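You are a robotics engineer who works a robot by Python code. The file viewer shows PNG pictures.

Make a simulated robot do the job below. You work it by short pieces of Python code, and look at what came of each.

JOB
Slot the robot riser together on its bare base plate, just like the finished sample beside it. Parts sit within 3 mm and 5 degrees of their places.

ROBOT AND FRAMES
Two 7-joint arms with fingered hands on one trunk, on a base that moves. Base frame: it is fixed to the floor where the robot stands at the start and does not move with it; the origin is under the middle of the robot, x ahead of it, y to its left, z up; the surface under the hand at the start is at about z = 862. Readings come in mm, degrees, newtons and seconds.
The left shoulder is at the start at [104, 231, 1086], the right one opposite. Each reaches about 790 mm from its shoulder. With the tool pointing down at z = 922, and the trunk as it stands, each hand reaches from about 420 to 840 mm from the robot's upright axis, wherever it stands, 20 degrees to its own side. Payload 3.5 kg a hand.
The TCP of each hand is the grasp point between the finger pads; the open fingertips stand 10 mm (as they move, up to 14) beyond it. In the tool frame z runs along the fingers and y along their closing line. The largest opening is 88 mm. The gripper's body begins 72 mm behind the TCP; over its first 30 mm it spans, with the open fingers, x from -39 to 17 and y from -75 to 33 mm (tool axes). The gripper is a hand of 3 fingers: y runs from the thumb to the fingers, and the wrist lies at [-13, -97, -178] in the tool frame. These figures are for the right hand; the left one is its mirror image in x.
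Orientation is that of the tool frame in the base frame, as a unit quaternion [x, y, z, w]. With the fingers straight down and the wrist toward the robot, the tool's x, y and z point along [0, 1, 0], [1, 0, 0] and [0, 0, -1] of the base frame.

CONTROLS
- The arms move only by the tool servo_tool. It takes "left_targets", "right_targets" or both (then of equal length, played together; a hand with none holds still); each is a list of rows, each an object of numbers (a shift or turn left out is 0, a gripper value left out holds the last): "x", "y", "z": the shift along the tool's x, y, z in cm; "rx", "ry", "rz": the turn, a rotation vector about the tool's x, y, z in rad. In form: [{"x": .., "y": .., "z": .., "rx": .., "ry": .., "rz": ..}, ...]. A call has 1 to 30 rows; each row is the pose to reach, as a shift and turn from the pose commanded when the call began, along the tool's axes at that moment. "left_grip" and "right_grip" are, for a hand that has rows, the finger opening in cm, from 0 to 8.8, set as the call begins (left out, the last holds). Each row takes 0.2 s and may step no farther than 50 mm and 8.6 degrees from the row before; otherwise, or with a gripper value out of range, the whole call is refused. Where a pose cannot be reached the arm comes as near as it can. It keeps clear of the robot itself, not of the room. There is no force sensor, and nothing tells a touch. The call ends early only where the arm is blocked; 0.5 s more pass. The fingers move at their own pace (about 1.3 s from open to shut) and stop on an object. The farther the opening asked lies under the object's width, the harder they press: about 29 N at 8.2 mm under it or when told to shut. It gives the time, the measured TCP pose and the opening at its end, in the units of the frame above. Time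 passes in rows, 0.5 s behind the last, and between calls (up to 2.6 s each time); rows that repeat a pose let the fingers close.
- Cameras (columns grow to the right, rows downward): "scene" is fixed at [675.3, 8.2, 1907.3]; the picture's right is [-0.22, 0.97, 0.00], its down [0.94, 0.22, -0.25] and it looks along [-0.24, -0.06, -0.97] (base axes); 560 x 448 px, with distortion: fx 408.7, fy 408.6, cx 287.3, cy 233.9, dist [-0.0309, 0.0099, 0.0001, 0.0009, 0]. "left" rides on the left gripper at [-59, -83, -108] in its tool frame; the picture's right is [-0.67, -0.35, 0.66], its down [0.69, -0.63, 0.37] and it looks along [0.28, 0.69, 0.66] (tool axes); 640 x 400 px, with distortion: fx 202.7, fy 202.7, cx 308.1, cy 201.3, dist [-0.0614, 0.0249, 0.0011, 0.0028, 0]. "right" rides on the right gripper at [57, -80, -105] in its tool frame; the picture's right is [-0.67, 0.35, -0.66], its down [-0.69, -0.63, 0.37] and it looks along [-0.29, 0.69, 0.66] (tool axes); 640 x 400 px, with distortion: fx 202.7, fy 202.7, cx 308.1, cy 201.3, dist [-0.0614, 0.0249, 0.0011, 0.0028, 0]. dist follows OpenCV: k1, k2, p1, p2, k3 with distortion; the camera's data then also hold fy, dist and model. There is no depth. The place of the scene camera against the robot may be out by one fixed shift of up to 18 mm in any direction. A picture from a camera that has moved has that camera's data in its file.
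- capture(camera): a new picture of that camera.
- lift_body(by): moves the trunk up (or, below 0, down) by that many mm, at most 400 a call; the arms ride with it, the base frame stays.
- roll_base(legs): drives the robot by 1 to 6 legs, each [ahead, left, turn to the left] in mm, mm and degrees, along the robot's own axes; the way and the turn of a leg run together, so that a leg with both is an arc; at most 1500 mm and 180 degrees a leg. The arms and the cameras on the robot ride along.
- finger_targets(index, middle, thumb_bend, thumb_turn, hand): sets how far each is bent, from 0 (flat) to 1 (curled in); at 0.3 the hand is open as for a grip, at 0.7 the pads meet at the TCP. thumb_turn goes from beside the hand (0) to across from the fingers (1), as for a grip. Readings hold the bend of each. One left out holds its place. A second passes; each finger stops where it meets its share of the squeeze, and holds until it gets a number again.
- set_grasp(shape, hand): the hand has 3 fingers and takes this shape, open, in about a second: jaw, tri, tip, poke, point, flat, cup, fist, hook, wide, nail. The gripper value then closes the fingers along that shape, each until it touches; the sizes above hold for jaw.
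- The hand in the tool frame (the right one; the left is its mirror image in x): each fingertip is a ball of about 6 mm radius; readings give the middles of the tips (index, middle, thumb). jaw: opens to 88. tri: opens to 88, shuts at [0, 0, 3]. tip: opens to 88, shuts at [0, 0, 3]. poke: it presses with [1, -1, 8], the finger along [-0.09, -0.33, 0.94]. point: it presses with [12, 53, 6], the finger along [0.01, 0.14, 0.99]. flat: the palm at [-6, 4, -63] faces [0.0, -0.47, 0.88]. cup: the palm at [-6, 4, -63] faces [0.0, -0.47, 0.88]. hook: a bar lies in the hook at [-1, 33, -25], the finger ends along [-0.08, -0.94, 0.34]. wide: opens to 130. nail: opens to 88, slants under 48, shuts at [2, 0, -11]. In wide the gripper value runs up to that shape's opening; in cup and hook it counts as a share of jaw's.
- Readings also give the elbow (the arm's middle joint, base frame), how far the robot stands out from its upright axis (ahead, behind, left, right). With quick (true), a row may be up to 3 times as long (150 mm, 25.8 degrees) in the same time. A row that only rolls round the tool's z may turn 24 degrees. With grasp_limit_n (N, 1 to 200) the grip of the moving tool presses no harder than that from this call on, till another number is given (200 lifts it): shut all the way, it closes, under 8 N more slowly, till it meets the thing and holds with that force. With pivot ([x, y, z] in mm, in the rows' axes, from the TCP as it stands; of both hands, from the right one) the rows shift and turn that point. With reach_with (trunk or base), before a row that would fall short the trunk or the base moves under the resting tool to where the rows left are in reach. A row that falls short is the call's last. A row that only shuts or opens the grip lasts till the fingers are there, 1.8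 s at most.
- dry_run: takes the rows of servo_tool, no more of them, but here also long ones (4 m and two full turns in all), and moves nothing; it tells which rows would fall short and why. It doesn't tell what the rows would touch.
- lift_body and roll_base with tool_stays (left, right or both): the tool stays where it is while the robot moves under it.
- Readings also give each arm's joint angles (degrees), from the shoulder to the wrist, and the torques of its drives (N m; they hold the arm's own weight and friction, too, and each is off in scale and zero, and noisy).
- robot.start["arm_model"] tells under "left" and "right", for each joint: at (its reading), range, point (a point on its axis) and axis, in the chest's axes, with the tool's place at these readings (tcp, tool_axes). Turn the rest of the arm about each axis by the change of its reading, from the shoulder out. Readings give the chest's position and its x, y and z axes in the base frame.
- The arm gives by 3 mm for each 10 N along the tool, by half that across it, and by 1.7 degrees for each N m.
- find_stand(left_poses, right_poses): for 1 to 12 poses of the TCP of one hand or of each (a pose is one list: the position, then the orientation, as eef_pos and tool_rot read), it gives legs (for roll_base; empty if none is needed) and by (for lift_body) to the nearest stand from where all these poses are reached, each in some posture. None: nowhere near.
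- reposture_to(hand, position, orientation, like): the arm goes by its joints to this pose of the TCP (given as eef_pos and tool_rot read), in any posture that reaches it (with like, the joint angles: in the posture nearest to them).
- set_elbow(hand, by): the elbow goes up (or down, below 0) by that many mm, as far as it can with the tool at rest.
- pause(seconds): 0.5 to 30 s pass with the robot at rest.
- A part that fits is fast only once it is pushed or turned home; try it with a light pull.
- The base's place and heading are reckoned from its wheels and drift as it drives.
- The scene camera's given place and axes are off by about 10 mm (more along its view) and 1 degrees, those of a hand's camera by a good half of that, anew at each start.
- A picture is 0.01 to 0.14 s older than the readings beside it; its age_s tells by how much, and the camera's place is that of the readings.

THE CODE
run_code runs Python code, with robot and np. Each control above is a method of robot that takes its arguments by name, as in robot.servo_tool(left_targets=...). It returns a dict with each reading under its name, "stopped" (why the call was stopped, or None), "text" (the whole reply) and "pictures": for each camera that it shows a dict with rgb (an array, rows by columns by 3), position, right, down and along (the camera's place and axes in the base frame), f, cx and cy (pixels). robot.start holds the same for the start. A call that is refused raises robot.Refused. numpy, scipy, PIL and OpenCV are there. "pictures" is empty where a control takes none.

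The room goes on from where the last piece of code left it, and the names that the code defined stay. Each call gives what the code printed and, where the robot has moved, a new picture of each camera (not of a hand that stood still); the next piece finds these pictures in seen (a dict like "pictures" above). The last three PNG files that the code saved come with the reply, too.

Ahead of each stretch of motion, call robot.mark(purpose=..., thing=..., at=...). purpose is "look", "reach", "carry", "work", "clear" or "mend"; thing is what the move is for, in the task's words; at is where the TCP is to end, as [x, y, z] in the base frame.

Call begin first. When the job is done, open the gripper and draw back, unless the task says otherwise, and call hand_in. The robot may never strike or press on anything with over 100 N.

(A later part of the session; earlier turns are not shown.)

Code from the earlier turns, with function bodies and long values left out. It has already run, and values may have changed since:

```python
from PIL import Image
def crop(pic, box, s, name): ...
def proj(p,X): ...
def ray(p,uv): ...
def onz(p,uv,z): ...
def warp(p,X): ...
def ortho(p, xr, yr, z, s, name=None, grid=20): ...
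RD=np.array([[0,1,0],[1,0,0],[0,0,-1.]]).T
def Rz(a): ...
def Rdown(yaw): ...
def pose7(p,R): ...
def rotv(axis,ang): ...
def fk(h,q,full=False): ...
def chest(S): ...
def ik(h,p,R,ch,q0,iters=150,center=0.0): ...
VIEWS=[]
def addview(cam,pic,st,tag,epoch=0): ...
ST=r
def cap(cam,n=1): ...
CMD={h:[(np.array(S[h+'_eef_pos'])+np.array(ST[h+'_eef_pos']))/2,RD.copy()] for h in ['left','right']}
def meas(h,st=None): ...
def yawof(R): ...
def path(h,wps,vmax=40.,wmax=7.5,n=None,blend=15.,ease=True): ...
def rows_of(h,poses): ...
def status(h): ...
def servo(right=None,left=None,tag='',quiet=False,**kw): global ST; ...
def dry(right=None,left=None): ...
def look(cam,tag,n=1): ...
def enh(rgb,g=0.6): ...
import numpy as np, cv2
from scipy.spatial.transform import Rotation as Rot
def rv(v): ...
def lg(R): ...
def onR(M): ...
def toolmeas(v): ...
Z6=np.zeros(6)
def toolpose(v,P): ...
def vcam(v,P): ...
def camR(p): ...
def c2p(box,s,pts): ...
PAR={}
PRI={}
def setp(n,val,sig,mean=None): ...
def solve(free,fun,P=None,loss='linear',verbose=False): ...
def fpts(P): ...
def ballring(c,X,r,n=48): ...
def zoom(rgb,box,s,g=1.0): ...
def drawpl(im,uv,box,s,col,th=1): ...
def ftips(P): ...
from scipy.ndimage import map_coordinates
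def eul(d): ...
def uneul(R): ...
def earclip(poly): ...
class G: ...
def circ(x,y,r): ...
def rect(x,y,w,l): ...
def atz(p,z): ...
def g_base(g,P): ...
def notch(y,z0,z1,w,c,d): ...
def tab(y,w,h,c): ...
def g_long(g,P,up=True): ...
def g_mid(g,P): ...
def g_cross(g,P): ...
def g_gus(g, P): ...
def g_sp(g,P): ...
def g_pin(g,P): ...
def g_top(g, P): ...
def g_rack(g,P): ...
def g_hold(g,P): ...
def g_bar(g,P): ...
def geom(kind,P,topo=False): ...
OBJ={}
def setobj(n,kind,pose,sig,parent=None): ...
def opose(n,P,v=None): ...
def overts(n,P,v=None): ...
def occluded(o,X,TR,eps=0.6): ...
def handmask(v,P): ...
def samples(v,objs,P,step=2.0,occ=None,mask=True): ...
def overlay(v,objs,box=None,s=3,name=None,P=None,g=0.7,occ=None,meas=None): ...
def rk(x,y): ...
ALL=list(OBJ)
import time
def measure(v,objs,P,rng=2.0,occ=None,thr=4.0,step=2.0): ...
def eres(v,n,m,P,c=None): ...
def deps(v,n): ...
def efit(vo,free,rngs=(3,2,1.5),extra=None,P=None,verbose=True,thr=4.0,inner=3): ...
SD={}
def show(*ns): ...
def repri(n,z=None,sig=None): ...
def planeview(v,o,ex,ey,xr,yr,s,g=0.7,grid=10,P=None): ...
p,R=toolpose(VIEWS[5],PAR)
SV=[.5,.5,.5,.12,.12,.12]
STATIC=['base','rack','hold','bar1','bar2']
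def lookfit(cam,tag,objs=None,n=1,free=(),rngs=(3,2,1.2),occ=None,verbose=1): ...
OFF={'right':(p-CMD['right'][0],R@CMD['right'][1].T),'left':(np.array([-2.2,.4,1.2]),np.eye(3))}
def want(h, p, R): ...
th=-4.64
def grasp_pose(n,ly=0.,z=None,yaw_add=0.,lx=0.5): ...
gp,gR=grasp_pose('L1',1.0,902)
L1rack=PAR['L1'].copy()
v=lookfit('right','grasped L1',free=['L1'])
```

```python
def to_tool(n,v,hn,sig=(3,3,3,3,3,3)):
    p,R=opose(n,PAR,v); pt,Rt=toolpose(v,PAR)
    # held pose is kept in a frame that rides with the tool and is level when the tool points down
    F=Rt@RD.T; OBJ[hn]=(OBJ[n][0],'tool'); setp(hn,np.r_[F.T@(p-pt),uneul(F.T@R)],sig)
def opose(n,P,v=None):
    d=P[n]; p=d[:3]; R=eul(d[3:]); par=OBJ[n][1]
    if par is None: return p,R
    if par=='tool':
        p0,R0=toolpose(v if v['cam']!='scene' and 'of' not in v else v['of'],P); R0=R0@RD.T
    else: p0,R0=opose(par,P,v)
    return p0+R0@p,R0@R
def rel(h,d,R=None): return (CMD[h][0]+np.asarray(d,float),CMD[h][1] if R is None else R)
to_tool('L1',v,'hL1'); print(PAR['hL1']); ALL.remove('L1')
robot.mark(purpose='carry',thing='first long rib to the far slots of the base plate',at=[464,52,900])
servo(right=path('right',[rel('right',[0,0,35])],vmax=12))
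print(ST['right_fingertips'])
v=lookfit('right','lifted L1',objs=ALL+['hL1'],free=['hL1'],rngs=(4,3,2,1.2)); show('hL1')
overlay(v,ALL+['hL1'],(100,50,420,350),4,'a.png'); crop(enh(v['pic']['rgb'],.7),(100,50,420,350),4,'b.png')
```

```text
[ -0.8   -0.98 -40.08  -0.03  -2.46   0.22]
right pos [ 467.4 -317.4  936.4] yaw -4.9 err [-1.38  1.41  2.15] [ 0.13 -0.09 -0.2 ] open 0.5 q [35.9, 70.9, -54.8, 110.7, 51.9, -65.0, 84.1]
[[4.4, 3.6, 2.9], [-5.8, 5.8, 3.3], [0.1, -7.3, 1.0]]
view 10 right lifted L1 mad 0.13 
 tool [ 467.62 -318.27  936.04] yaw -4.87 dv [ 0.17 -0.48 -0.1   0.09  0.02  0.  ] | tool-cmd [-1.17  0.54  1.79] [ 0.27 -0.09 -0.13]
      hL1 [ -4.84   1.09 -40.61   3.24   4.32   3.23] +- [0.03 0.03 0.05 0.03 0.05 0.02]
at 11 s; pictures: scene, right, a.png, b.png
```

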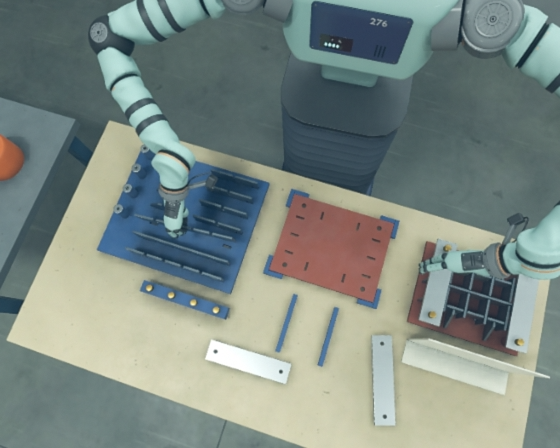

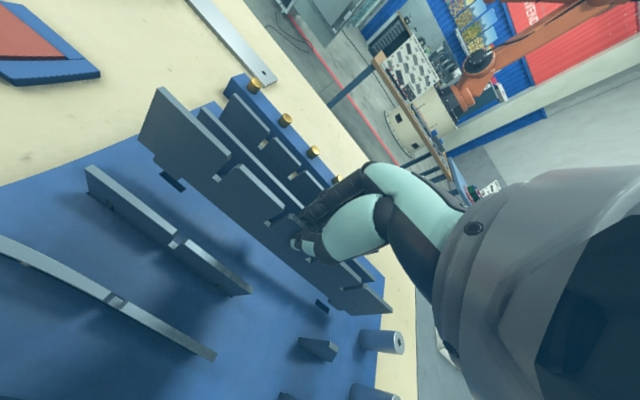

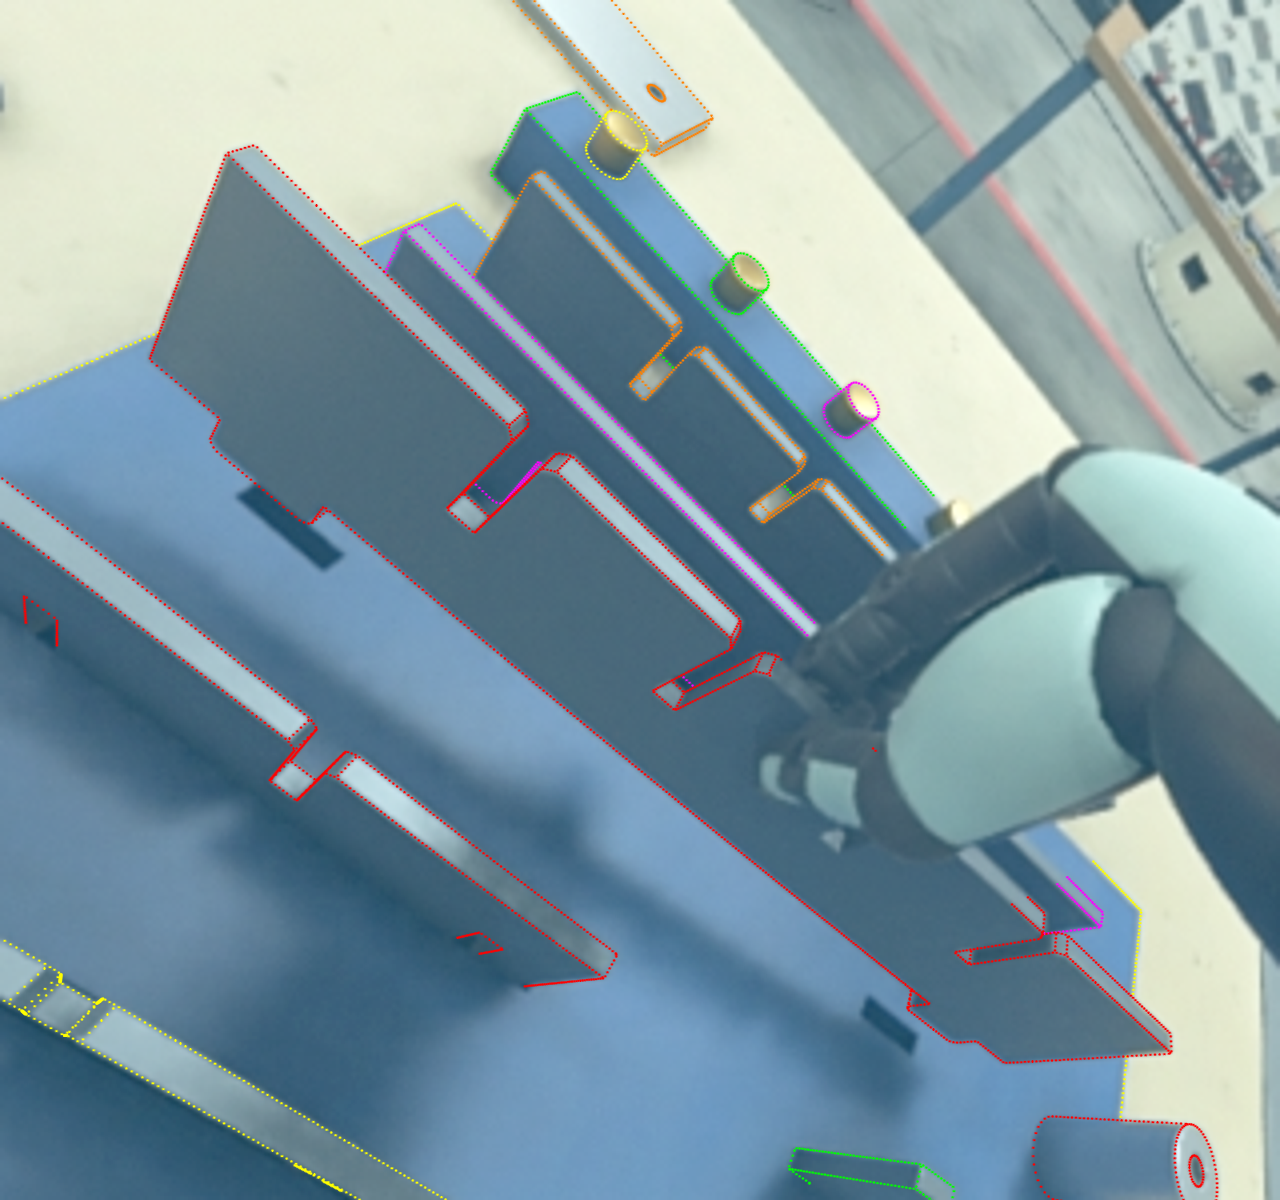

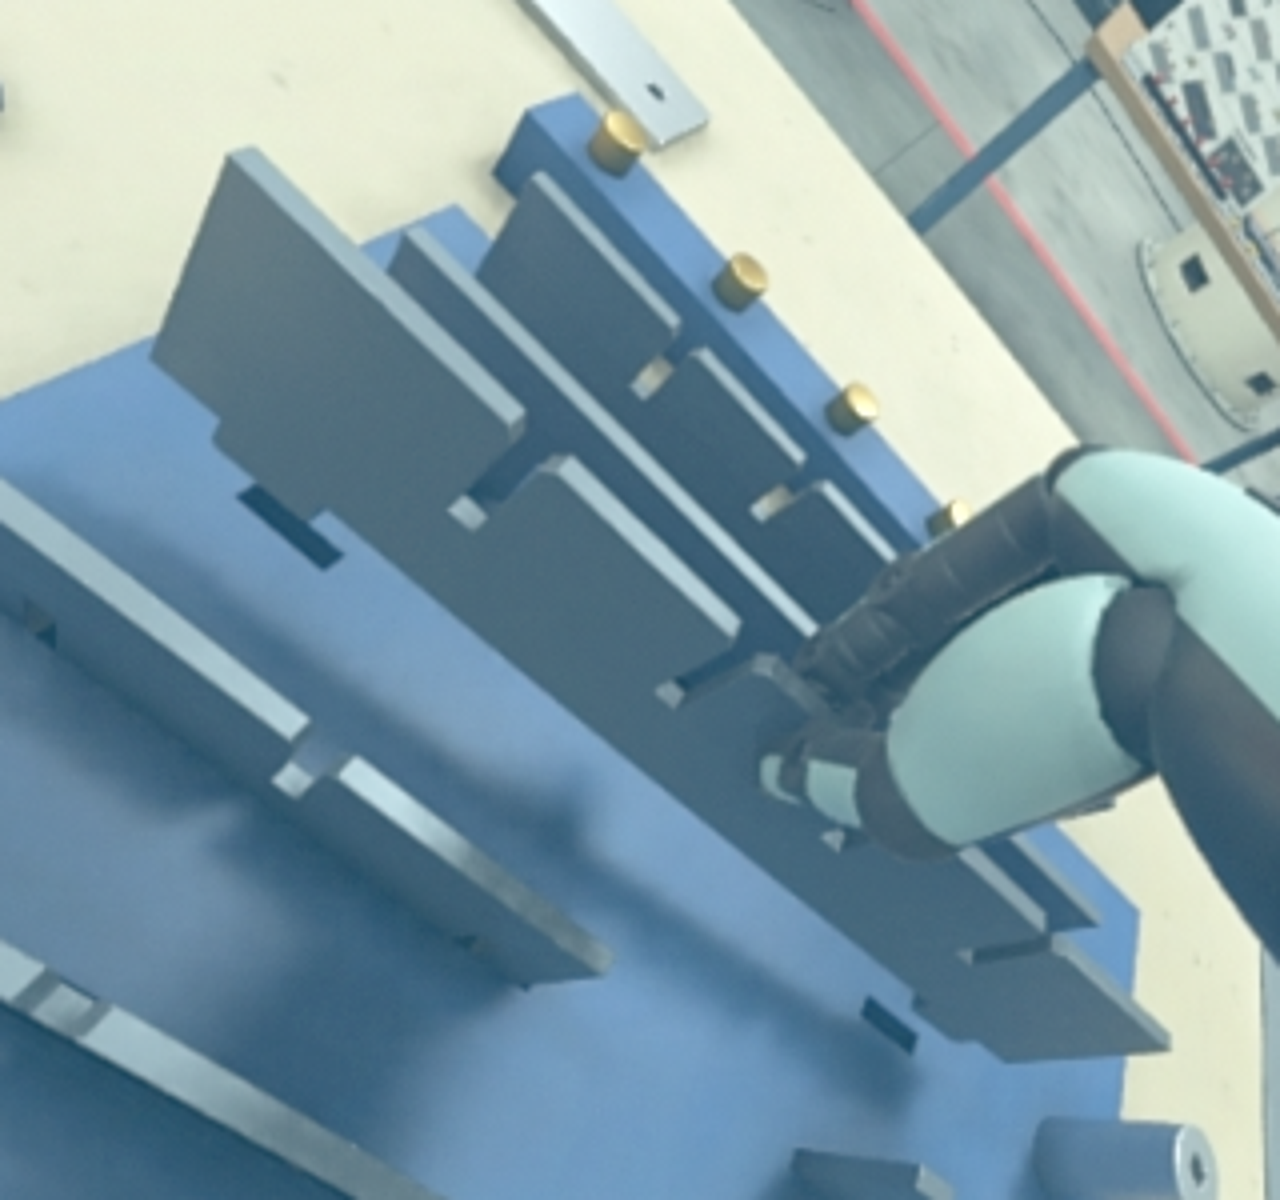

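```python
efit([(v,ALL+['hL1'])],['v%d'%v['id'],'hL1','d_tab'],rngs=(1.5,1.2)); show('hL1','d_tab')
def tool_for(hn,p,R):
    """true tool pose that puts held part hn at (p,R)"""
    d=PAR[hn]; F=R@eul(d[3:]).T; return np.asarray(p,float)-F@d[:3],F@RD
def onbase(u,w,z=0.,yaw=0.):
    p,R=opose('base',PAR); return p+R@[u,w,z],R@Rz(yaw)
tp,tR=tool_for('hL1',*onbase(50,0,9+10)); print(tp,uneul(tR@RD.T))
mid=tool_for('hL1',np.array([467,-270,895.]),Rz(th))
mid2=tool_for('hL1',*onbase(50,-40,35))
ps=path('right',[want('right',*mid),want('right',*mid2),want('right',tp,tR)],vmax=32); print(len(ps)); dry(right=ps)
robot.mark(purpose='carry',thing='first long rib to the far slots of the base plate',at=tp.tolist())
servo(right=ps); print(ST['right_fingertips'])
setp('hL1',PAR['hL1'],3)
v=lookfit('right','hover L1',objs=ALL+['hL1'],free=['hL1'],rngs=(4,3,2,1.2)); show('hL1')
def inbase(n,v,tgt=None):
    p,R=opose(n,PAR,v); pb,Rb=tgt or opose('base',PAR); return np.r_[Rb.T@(p-pb),uneul(Rb.T@R)]
print('rib vs target',inbase('hL1',v,onbase(50,0)))
overlay(v,ALL+['hL1'],(0,0,420,400),3,'a.png');
```

```text
view 10 right lifted L1 mad 0.12 
      hL1 [ -4.89   1.09 -40.63   3.25   4.42   3.24] +- [0.04 0.03 0.05 0.03 0.05 0.02]
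    d_tab [105.    21.85   8.25   1.59] +- [0.01 0.19 0.12 0.32]
[463.81  52.89 920.15] [-2.99 -4.6  -8.13]
13
every row is in reach
right fingertips at the last pose, as now bent (base frame): [[468.0, 57.0, 917.0], [468.0, 46.0, 918.0], [457.0, 54.0, 919.0]]
right pos [465.1  53.9 919.9] yaw -7.9 err [0.12 1.54 1.54] [-0.21  0.18 -0.18] open 0.3 q [53.0, 6.6, -65.5, 83.0, 44.3, -113.1, 119.4]
[[4.4, 3.6, 2.9], [-7.7, 4.3, 2.9], [-0.5, -7.3, 1.6]]
view 11 right hover L1 mad 0.20 
 tool [464.33  54.85 919.62] yaw -7.87 dv [-0.32  1.06  0.    0.14  0.05  0.03] | tool-cmd [-0.64  2.49  1.26] [-0.07  0.3  -0.15]
      hL1 [ -6.72   0.72 -41.67   2.62   8.12   1.36] +- [0.12 0.06 0.12 0.07 0.18 0.06]
rib vs target [-1.66  1.39 17.35 -0.87  3.95 -1.94]
at 14 s; pictures: scene, right, a.png
```

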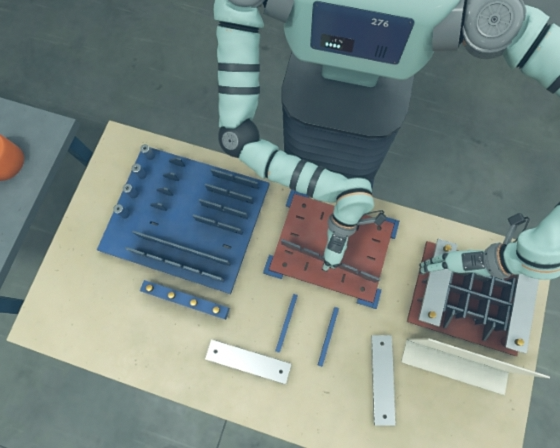

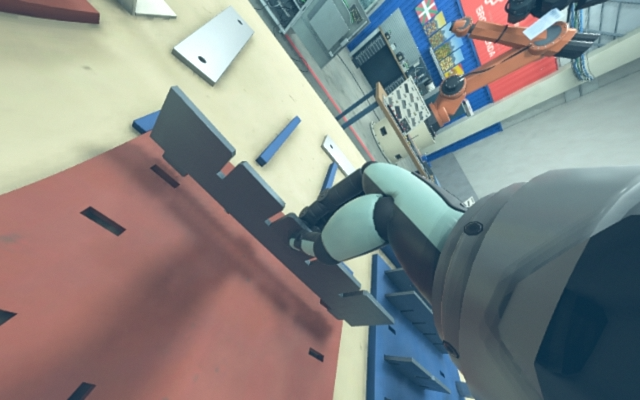

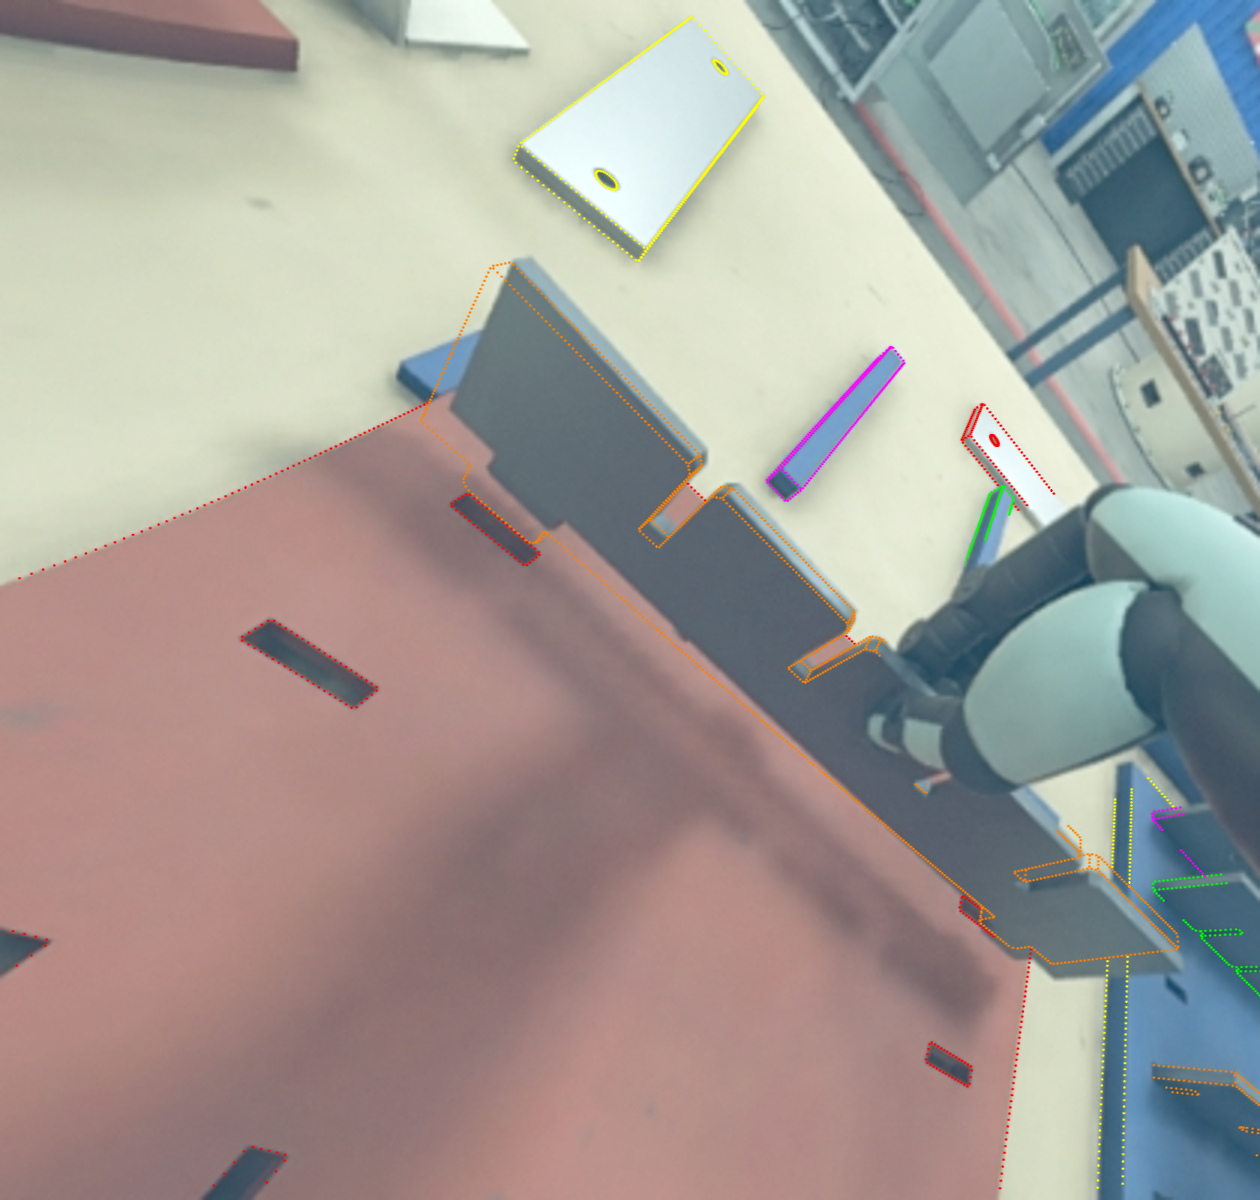

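```python
def gradmaps(v,sig):
    key='gm%.1f'%sig
    if key not in v:
        im=cv2.GaussianBlur(v['pic']['rgb'].astype(np.float32),(0,0),0.7)
        gx=cv2.Sobel(im,cv2.CV_32F,1,0)/8; gy=cv2.Sobel(im,cv2.CV_32F,0,1)/8; maps=[]
        for k in range(12):
            a=k*np.pi/12; gn=np.linalg.norm(gx*np.cos(a)+gy*np.sin(a),axis=2); gt=np.linalg.norm(-gx*np.sin(a)+gy*np.cos(a),axis=2)
            e=np.maximum(gn-1.5*gt,0); e=e/(e+6); maps.append(cv2.GaussianBlur(e,(0,0),sig)*sig**0.5)
        v[key]=np.array(maps)
    return v[key]
def coarse(v,n,occ,sig=(4,4,3,4,6,6),piv=None,seed=0,N=1500):
    rs=np.random.RandomState(seed); s=samples(v,[n],PAR,step=3.0,occ=occ)[n]; c=vcam(v,PAR)
    p0,R0=opose(n,PAR,v); piv=toolpose(v,PAR)[0] if piv is None else piv
    X=(s['X']-piv)@R0; ob=np.round(np.arctan2(s['nrm'][:,1],s['nrm'][:,0])%np.pi/(np.pi/12)).astype(int)%12; w=np.clip(s['sp'],0,3)
    def score(D,gs):
        Rm=Rot.from_rotvec(np.radians(D[:,3:])).as_matrix(); Y=(np.einsum('kij,nj->kni',Rm,X)+D[:,None,:3])@R0.T+piv
        uv=proj(c,Y.reshape(-1,3)); gm=gradmaps(v,gs); H,W=gm.shape[1:]
        val=map_coordinates(gm,[np.tile(ob,len(D)),np.clip(uv[:,1],0,H-1),np.clip(uv[:,0],0,W-1)],order=1)
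        return val.reshape(len(D),-1)@w/w.sum()
    sig=np.array(sig,float); D=rs.randn(4*N,6)*sig; D[0]=0
    for gs,sh in [(3,.4),(3,.25),(2,.2),(2,.12),(1.2,.08),(1.2,.05),(0.7,.03),(0.7,.02)]:
        sc=score(D,gs); top=D[np.argsort(-sc)[:60]]; D=np.vstack([top,top[rs.randint(0,60,N)]+rs.randn(N,6)*sig*sh])
    sc=score(D,0.7); d=D[sc.argmax()]
    R1=R0@rv(d[3:])
    p1=piv+R0@(rv(d[3:])@(R0.T@(p0-piv))+d[:3]); setworld(n,p1,R1,v); print(' coarse',n,d,'score %.3f'%sc.max(),'(was %.3f)'%score(np.zeros((1,6)),0.7)[0])
def setworld(n,p,R,v=None):
    par=OBJ[n][1]
    if par is None: p0,R0=np.zeros(3),np.eye(3)
    elif par=='tool': p0,R0=toolpose(v,PAR); R0=R0@RD.T
    else: p0,R0=opose(par,PAR,v)
    PAR[n]=np.r_[R0.T@(p-p0),uneul(R0.T@R)]; PRI[n]=(PAR[n].copy(),PRI[n][1])
t0=time.time(); coarse(v,'hL1',ALL+['hL1']); print(time.time()-t0)
efit([(v,ALL+['hL1'])],['v%d'%v['id'],'hL1'],rngs=(2,1.5,1.2)); show('hL1','v%d'%v['id'])
print('rib vs target',inbase('hL1',v,onbase(50,0)))
overlay(v,ALL+['hL1'],(0,0,420,400),3,'a.png'); 
vl=look('left','L1 hover'); crop(enh(vl['pic']['rgb'],.7),(270,60,470,260),6,'b.png')
```

```text
coarse hL1 [-0.83 -0.    0.57 -0.18 -3.03 -2.89] score 0.567 (was 0.302)
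6.036128759384155
view 11 right hover L1 mad 0.13 
      hL1 [ -5.54   0.52 -40.87   2.06   5.24  -1.45] +- [0.03 0.03 0.05 0.03 0.05 0.02]
      v11 [-0.32  1.06  0.    0.14  0.05  0.03] +- [0.02 0.03 0.04 0.01 0.02 0.01]
rib vs target [-0.56  1.17 18.25 -1.22  0.9  -4.78]
at 14 s; pictures: a.png, b.png
```

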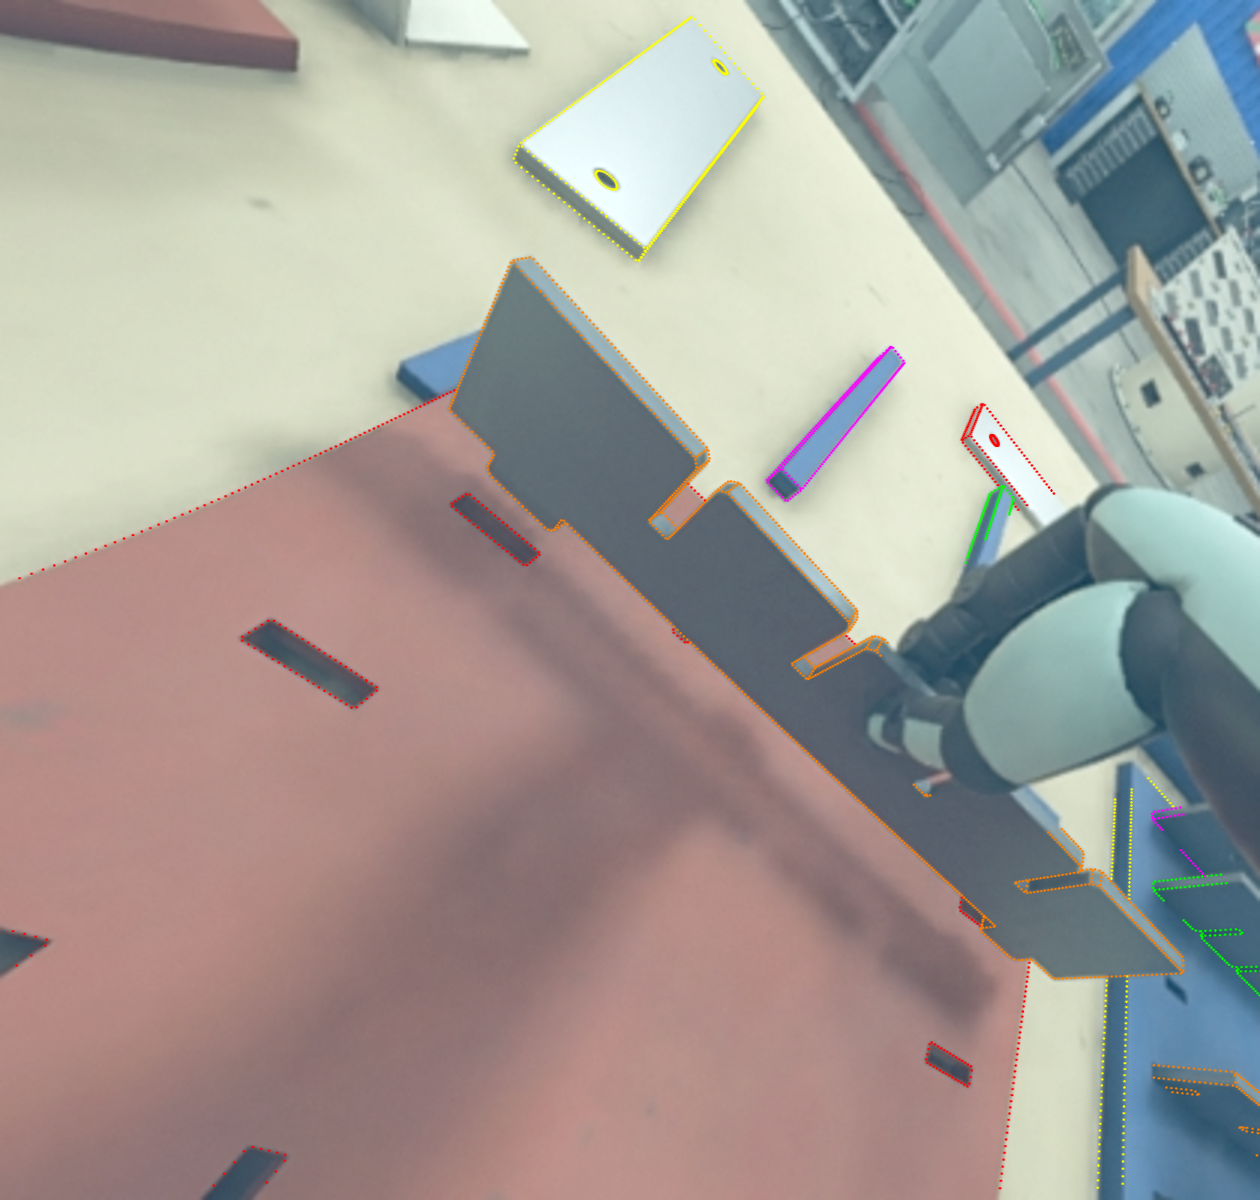

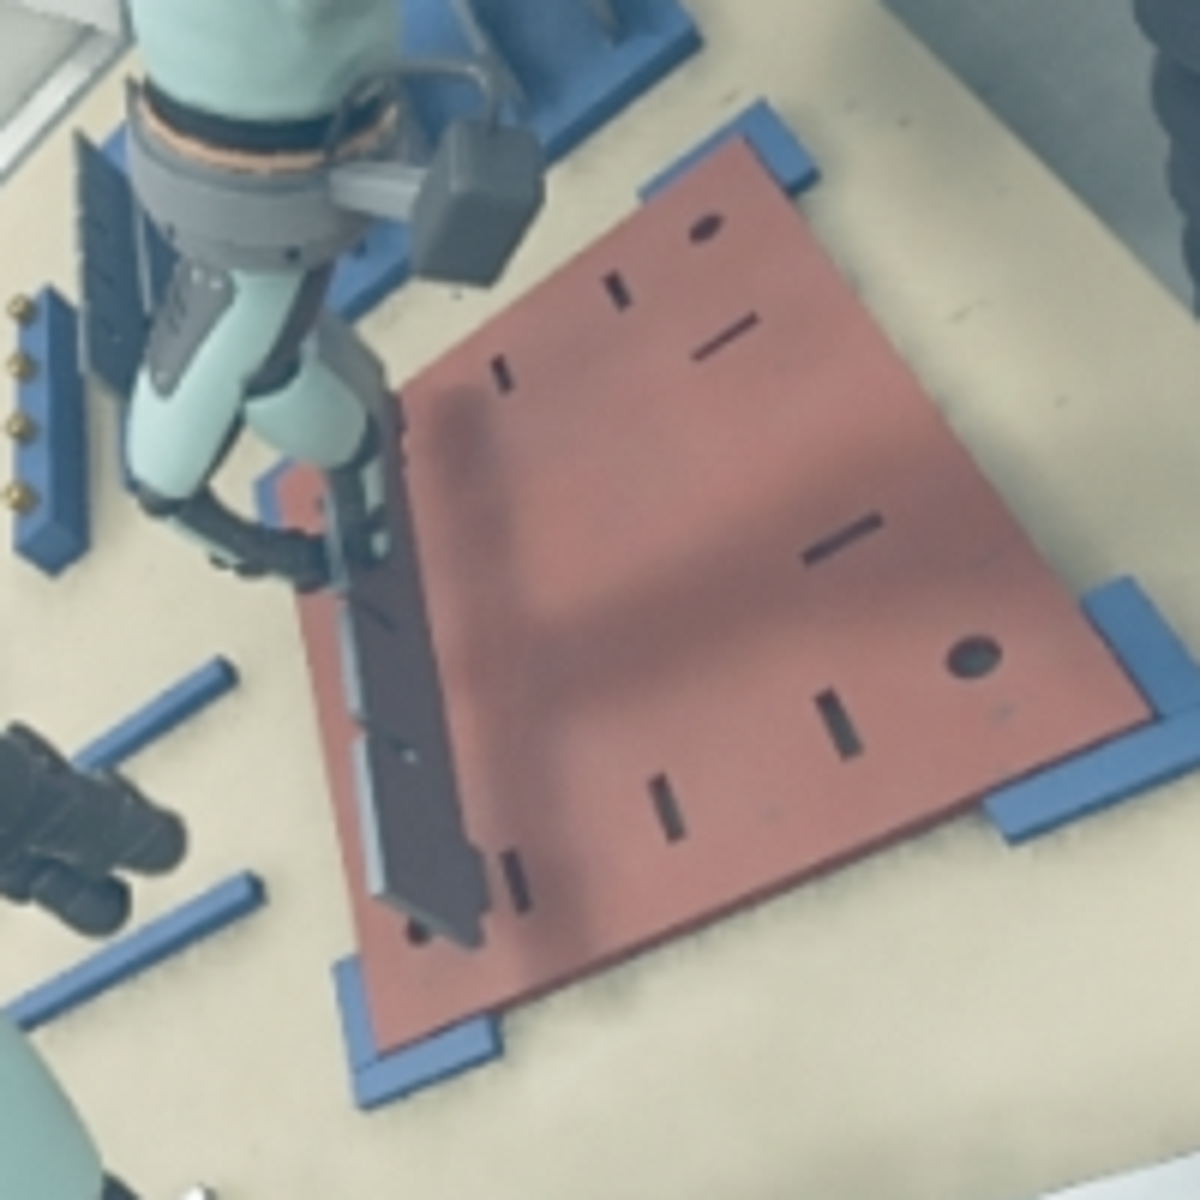

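```python
def upd(v):
    cam=v['cam']; p,R=toolpose(v,PAR); OFF[cam]=(p-CMD[cam][0],R@CMD[cam][1].T)
upd(v)
def tabs(n,v,tgt,pts):
    p,R=opose(n,PAR,v); pb,Rb=tgt
    return np.array([Rb.T@(p+R@np.array(q,float)-pb)-[q[0],q[1],0] for q in pts])
LT=[(0,105,-8),(0,-105,-8)]
def held(hn,tag,tgt,pts=None,cam='right',search=False,objs=None,rngs=(3,2,1.2),**kw):
    objs=(objs or ALL)+[hn]; v=look(cam,tag); setp('v%d'%v['id'],Z6,SV); v['objs']=objs; setp(hn,PAR[hn],PRI[hn][1])
    efit([(v,objs[:-1],objs)],['v%d'%v['id']],rngs=(3,2),verbose=False)
    if search: coarse(v,hn,objs,**kw)
    M=efit([(v,objs)],['v%d'%v['id'],hn],rngs=rngs,verbose=False); upd(v); mm=M[0][1]
    r=np.abs(eres(v,hn,mm[hn],PAR)); rs=np.abs(np.concatenate([eres(v,n,m,PAR) for n,m in mm.items() if n!=hn]))
    print(' view',v['id'],'held fit %d/%d mad %.2f, static mad %.2f'%(len(r),mm[hn]['n0'],np.median(r),np.median(rs)),'dv',PAR['v%d'%v['id']],'off',OFF[cam][0])
    print(' in hand',PAR[hn],'sd',SD[hn],ST[cam+'_fingertips']); print(' vs target',inbase(hn,v,tgt))
    if pts is not None: print(' points',tabs(hn,v,tgt,pts).round(2).tolist())
    v['held']=(hn,PAR[hn].copy()); return v
def above(tgt,dz): return tgt[0]+[0,0,dz],tgt[1]
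TG=onbase(50,0)
servo(right=path('right',[want('right',*tool_for('hL1',*above(TG,11.5)))],n=4))
v=held('hL1','L1 hover2',TG,LT,search=True,sig=(2,2,2,2,3,3))
overlay(v,ALL+['hL1'],(100,50,420,350),4,'a.png');
```

```text
right pos [462.6  51.4 913.3] yaw -3.1 err [-1.98  0.86  1.62] [-0.16  0.24 -0.12] open 0.1 q [52.7, 10.3, -68.0, 86.6, 41.9, -106.7, 115.5]
 coarse hL1 [  0.01   0.91  -0.89   1.29  -0.27 -12.29] score 0.535 (was 0.090)
 view 13 held fit 879/941 mad 0.10, static mad 0.17 dv [ 0.34 -0.57  0.44  0.04  0.09  0.04] off [-1.27 -0.24  2.36]
 in hand [ -5.83   2.9  -41.19   2.16   5.55 -13.85] sd [0.04 0.03 0.05 0.03 0.05 0.02] [[4.3, 5.0, 3.3], [-8.5, 3.4, 2.3], [2.7, -6.7, 1.7]]
 vs target [ -0.74  -0.49  12.16   1.18  -0.02 -12.13]
 points [[21.36, -2.69, 6.32], [-22.76, 2.04, 2.0]]
at 16 s; pictures: scene, right, a.png
```

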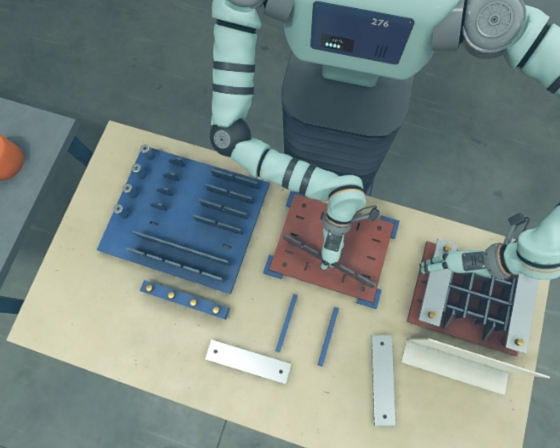

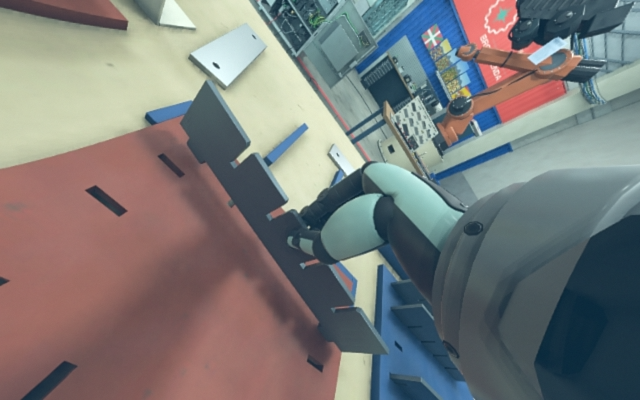

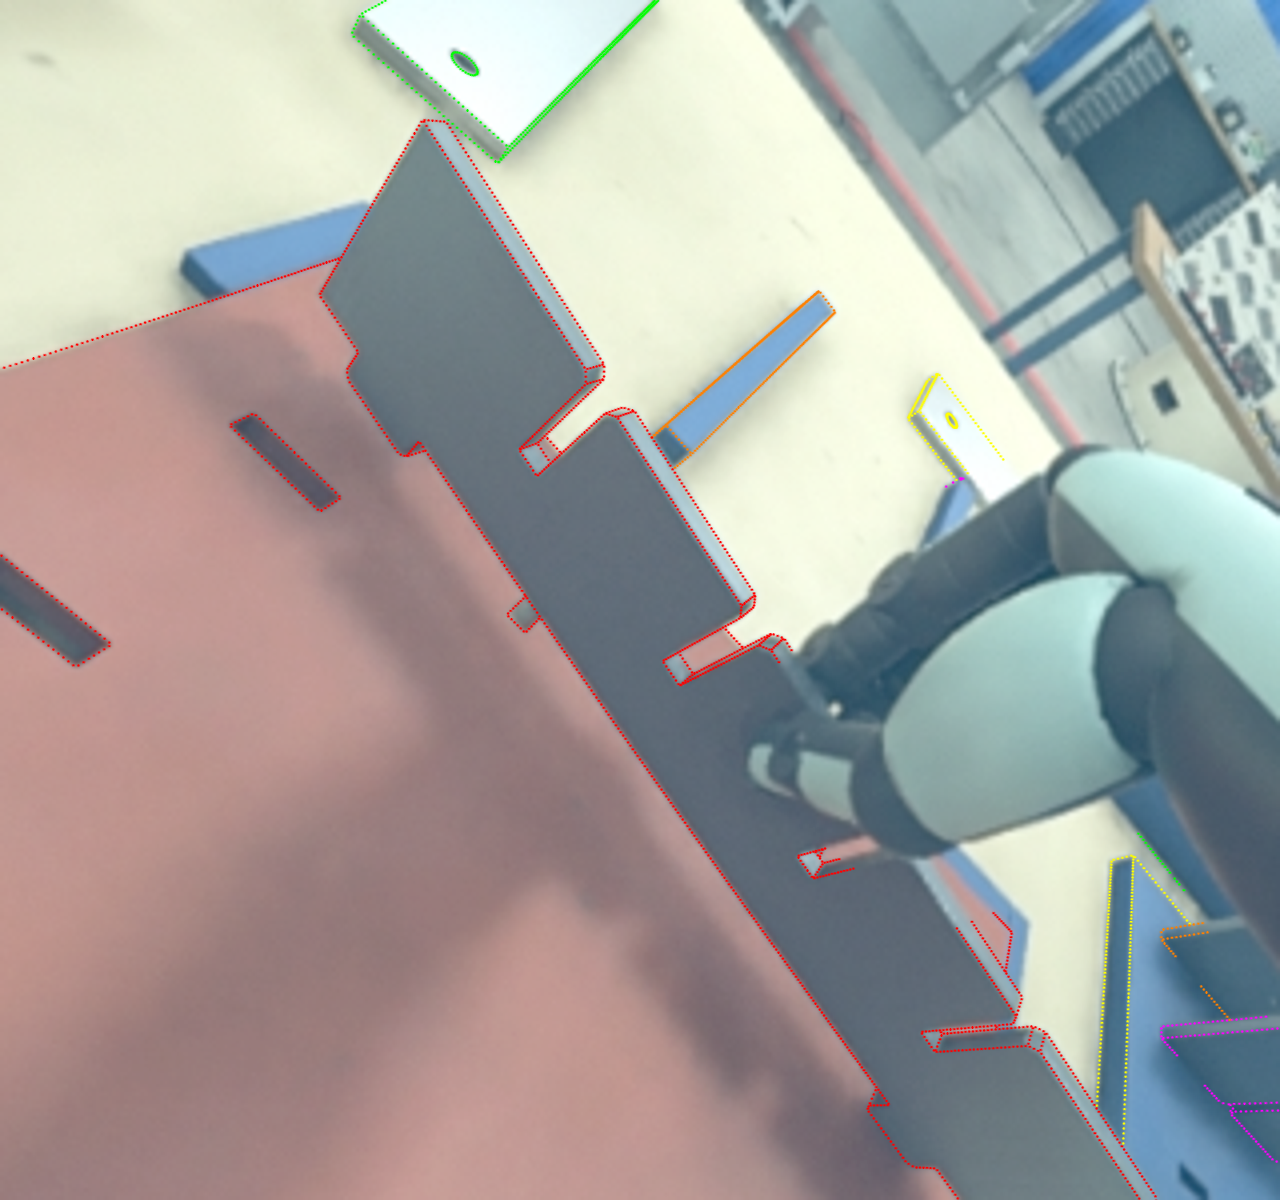

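```python
print(ST['right_bend'],ST['right_joint torques'])
servo(right=path('right',[want('right',*tool_for('hL1',*above(TG,12)))],n=5))
print(ST['right_bend'],ST['clock'])
v=held('hL1','L1 hover3',TG,LT,search=True,sig=(2,2,2,2,3,5))
overlay(v,ALL+['hL1'],(100,50,420,350),4,'a.png');
vl=look('left','L1 hover'); crop(enh(vl['pic']['rgb'],.7),(280,90,370,220),10,'b.png')
```

```text
[0.7, 0.71, 0.68, 1.0] [12.49, -1.56, 6.09, 4.31, -0.85, -0.25, 0.1]
right pos [463.8  54.1 914. ] yaw 9.3 err [-1.88  1.82  2.48] [0.12 0.12 0.14] open 0.1 q [55.9, 14.9, -72.3, 89.2, 41.7, -94.7, 104.6]
[0.7, 0.71, 0.68, 1.0] 17.4
 coarse hL1 [ 0.43 -0.25 -0.34  0.37  0.39  2.21] score 0.564 (was 0.365)
 view 14 held fit 860/933 mad 0.10, static mad 0.15 dv [0.47 0.43 0.14 0.03 0.04 0.02] off [-1.2   1.63  2.42]
 in hand [ -5.97   2.83 -41.24   2.71   5.89 -11.72] sd [0.04 0.03 0.05 0.03 0.06 0.02] [[4.3, 5.0, 3.3], [-7.6, 2.8, 2.1], [0.9, -7.2, 2.1]]
 vs target [-0.05  1.98 11.99  0.64  0.21  2.27]
 points [[-4.23, 1.98, 5.16], [4.07, 2.16, 2.82]]
at 17 s; pictures: scene, right, a.png, b.png
```

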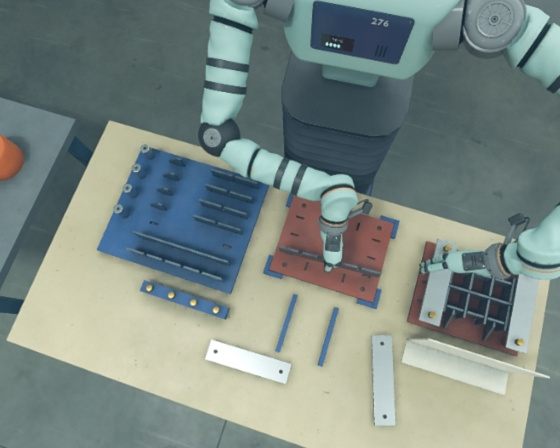

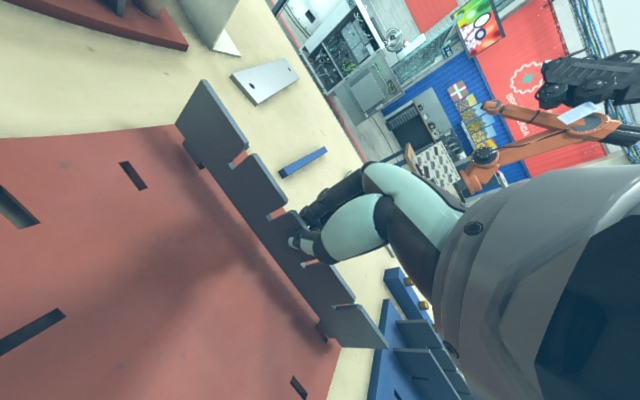

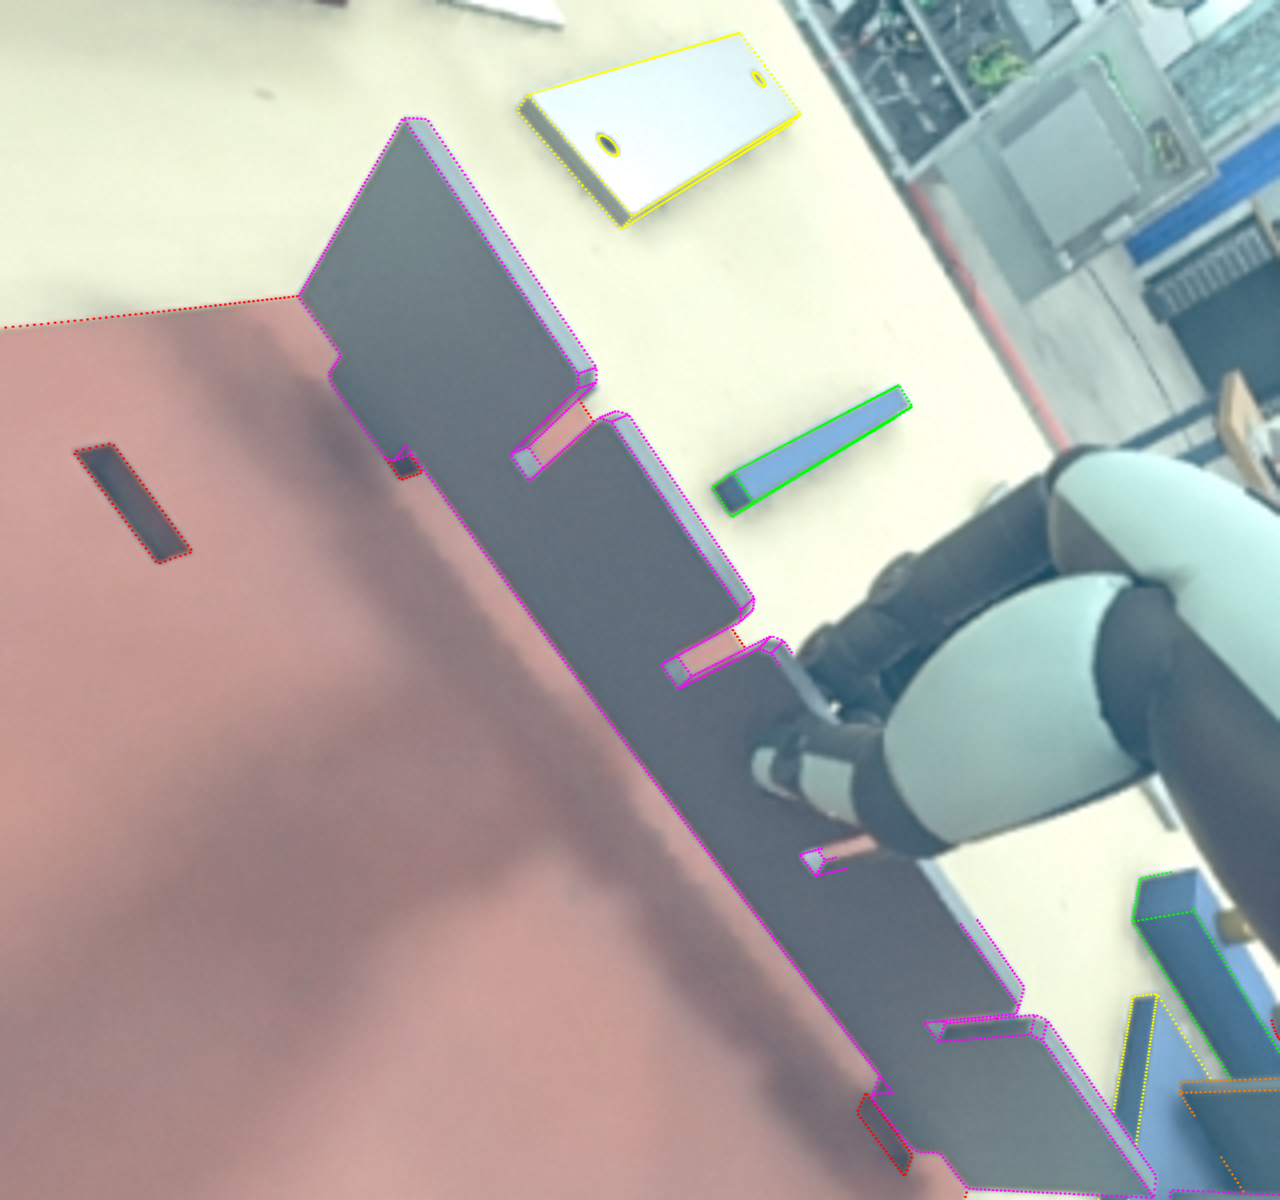

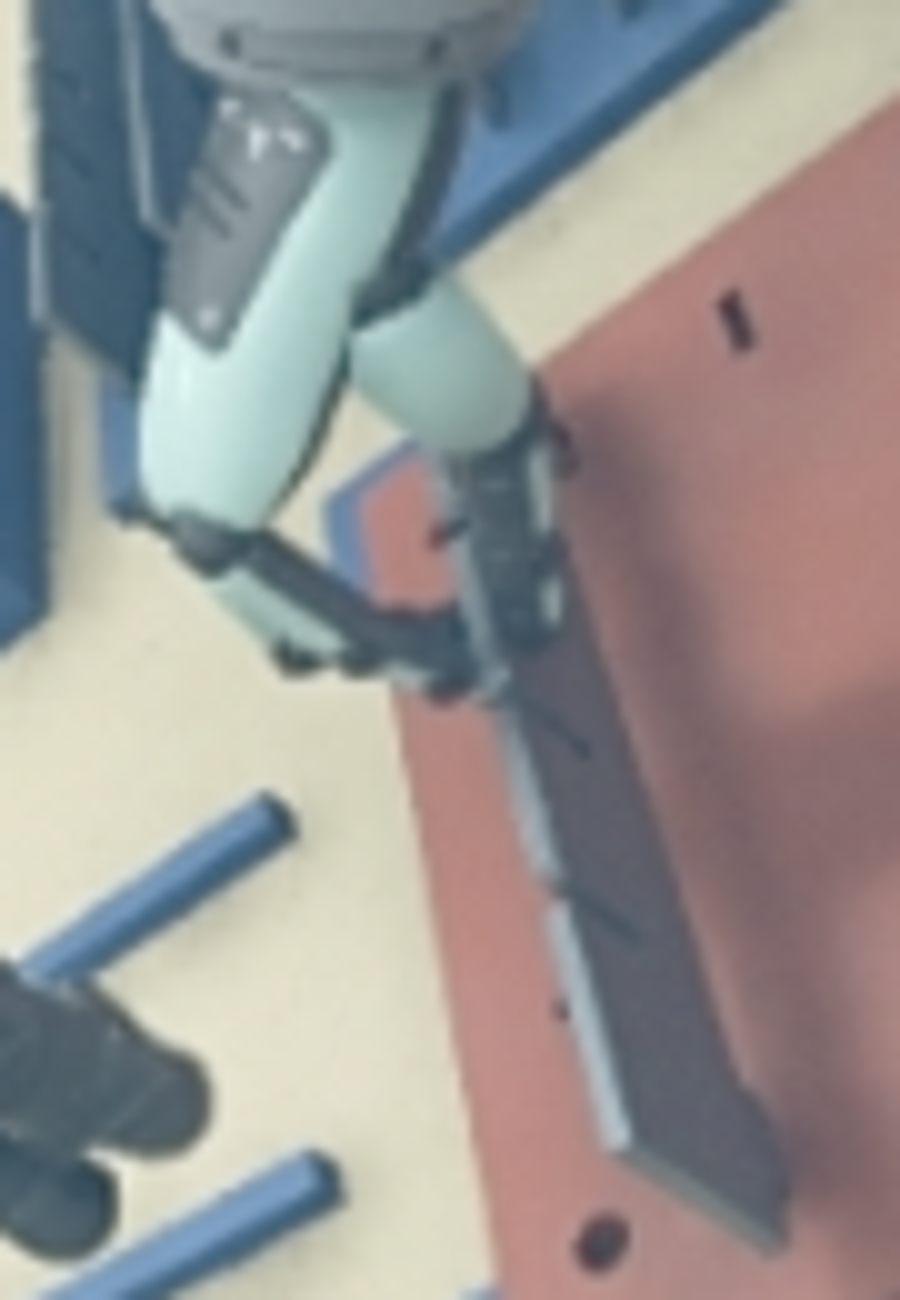

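```python
servo(right=path('right',[want('right',*tool_for('hL1',*above(TG,10.5)))],n=3))
print(ST['right_bend'],ST['clock'])
v=held('hL1','L1 hover4',TG,LT,search=True,sig=(1,1,1,1,2,3))
```

```text
right pos [463.7  50.4 911.5] yaw 7.2 err [-1.74 -0.28  1.46] [-0.18  0.25  0.24] open 0.2 q [55.4, 13.8, -71.9, 88.2, 42.0, -97.4, 106.2]
[0.7, 0.7, 0.68, 1.0] 18.5
 coarse hL1 [ 0.72 -0.33 -0.13  0.84  2.54  8.39] score 0.516 (was 0.175)
 view 16 held fit 833/913 mad 0.10, static mad 0.15 dv [ 0.36  1.02  0.55 -0.07  0.07  0.07] off [-0.77  0.56  1.71]
 in hand [ -7.3    2.95 -41.03   4.59   8.25  -3.46] sd [0.04 0.03 0.05 0.03 0.06 0.02] [[4.5, 3.8, 2.8], [-8.0, 5.1, 3.0], [0.5, -7.5, 1.5]]
 vs target [-0.95 -1.47  9.88  0.7   3.05  8.52]
 points [[-16.95, -2.6, 3.18], [14.17, -0.27, 0.61]]
at 18 s; pictures: scene
```

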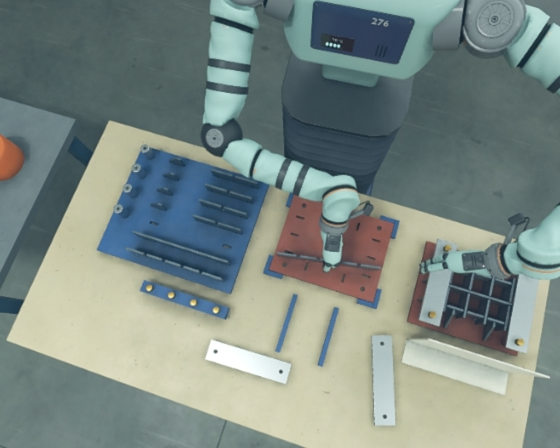

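```python
v=held('hL1','L1 still',TG,LT,search=False)
for k in range(2):
    ST=robot.pause(seconds=0.5); print(ST['clock'],ST['right_bend'],ST['right_opening'])
    v=held('hL1','L1 still',TG,LT,search=True,sig=(1,1,1,1,2,5))
```

```text
view 17 held fit 834/913 mad 0.10, static mad 0.15 dv [ 0.35  1.03  0.55 -0.07  0.07  0.07] off [-0.77  0.56  1.72]
 in hand [ -7.3    2.94 -41.02   4.59   8.24  -3.46] sd [0.04 0.03 0.04 0.03 0.06 0.02] [[4.5, 3.8, 2.8], [-8.0, 5.1, 3.0], [0.5, -7.5, 1.5]]
 vs target [-0.96 -1.47  9.9   0.7   3.05  8.52]
 points [[-16.96, -2.6, 3.2], [14.16, -0.27, 0.62]]
19.0 [0.7, 0.7, 0.68, 1.0] 0.1
 coarse hL1 [ 0.37 -1.41 -0.24 -0.04  1.7   5.76] score 0.531 (was 0.169)
 view 18 held fit 876/935 mad 0.09, static mad 0.14 dv [ 0.45  0.9   0.59 -0.06  0.05  0.04] off [-0.64  0.53  1.86]
 in hand [ -8.52   1.31 -40.94   5.47   9.64   2.26] sd [0.03 0.02 0.05 0.03 0.05 0.02] [[4.5, 3.8, 2.8], [-10.5, 4.5, 3.0], [-2.4, -6.9, 1.4]]
 vs target [-1.68 -3.31 10.13  1.09  4.82 14.29]
 points [[-28.28, -6.6, 4.17], [23.54, -0.06, 0.16]]
19.5 [0.7, 0.7, 0.68, 1.0] 0.1
 coarse hL1 [ 0.14  0.12 -0.13 -0.04 -0.24 -0.11] score 0.546 (was 0.543)
 view 19 held fit 879/935 mad 0.09, static mad 0.15 dv [ 0.45  0.96  0.56 -0.06  0.05  0.04] off [-0.65  0.5   1.82]
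 in hand [ -8.52   1.28 -40.92   5.43   9.63   2.13] sd [0.03 0.02 0.05 0.03 0.05 0.02] [[4.5, 3.8, 2.8], [-10.5, 4.5, 3.0], [-2.4, -6.9, 1.4]]
 vs target [-1.68 -3.38 10.12  1.07  4.81 14.15]
 points [[-28.04, -6.6, 4.1], [23.31, -0.19, 0.2]]
at 19 s; pictures: scene
```

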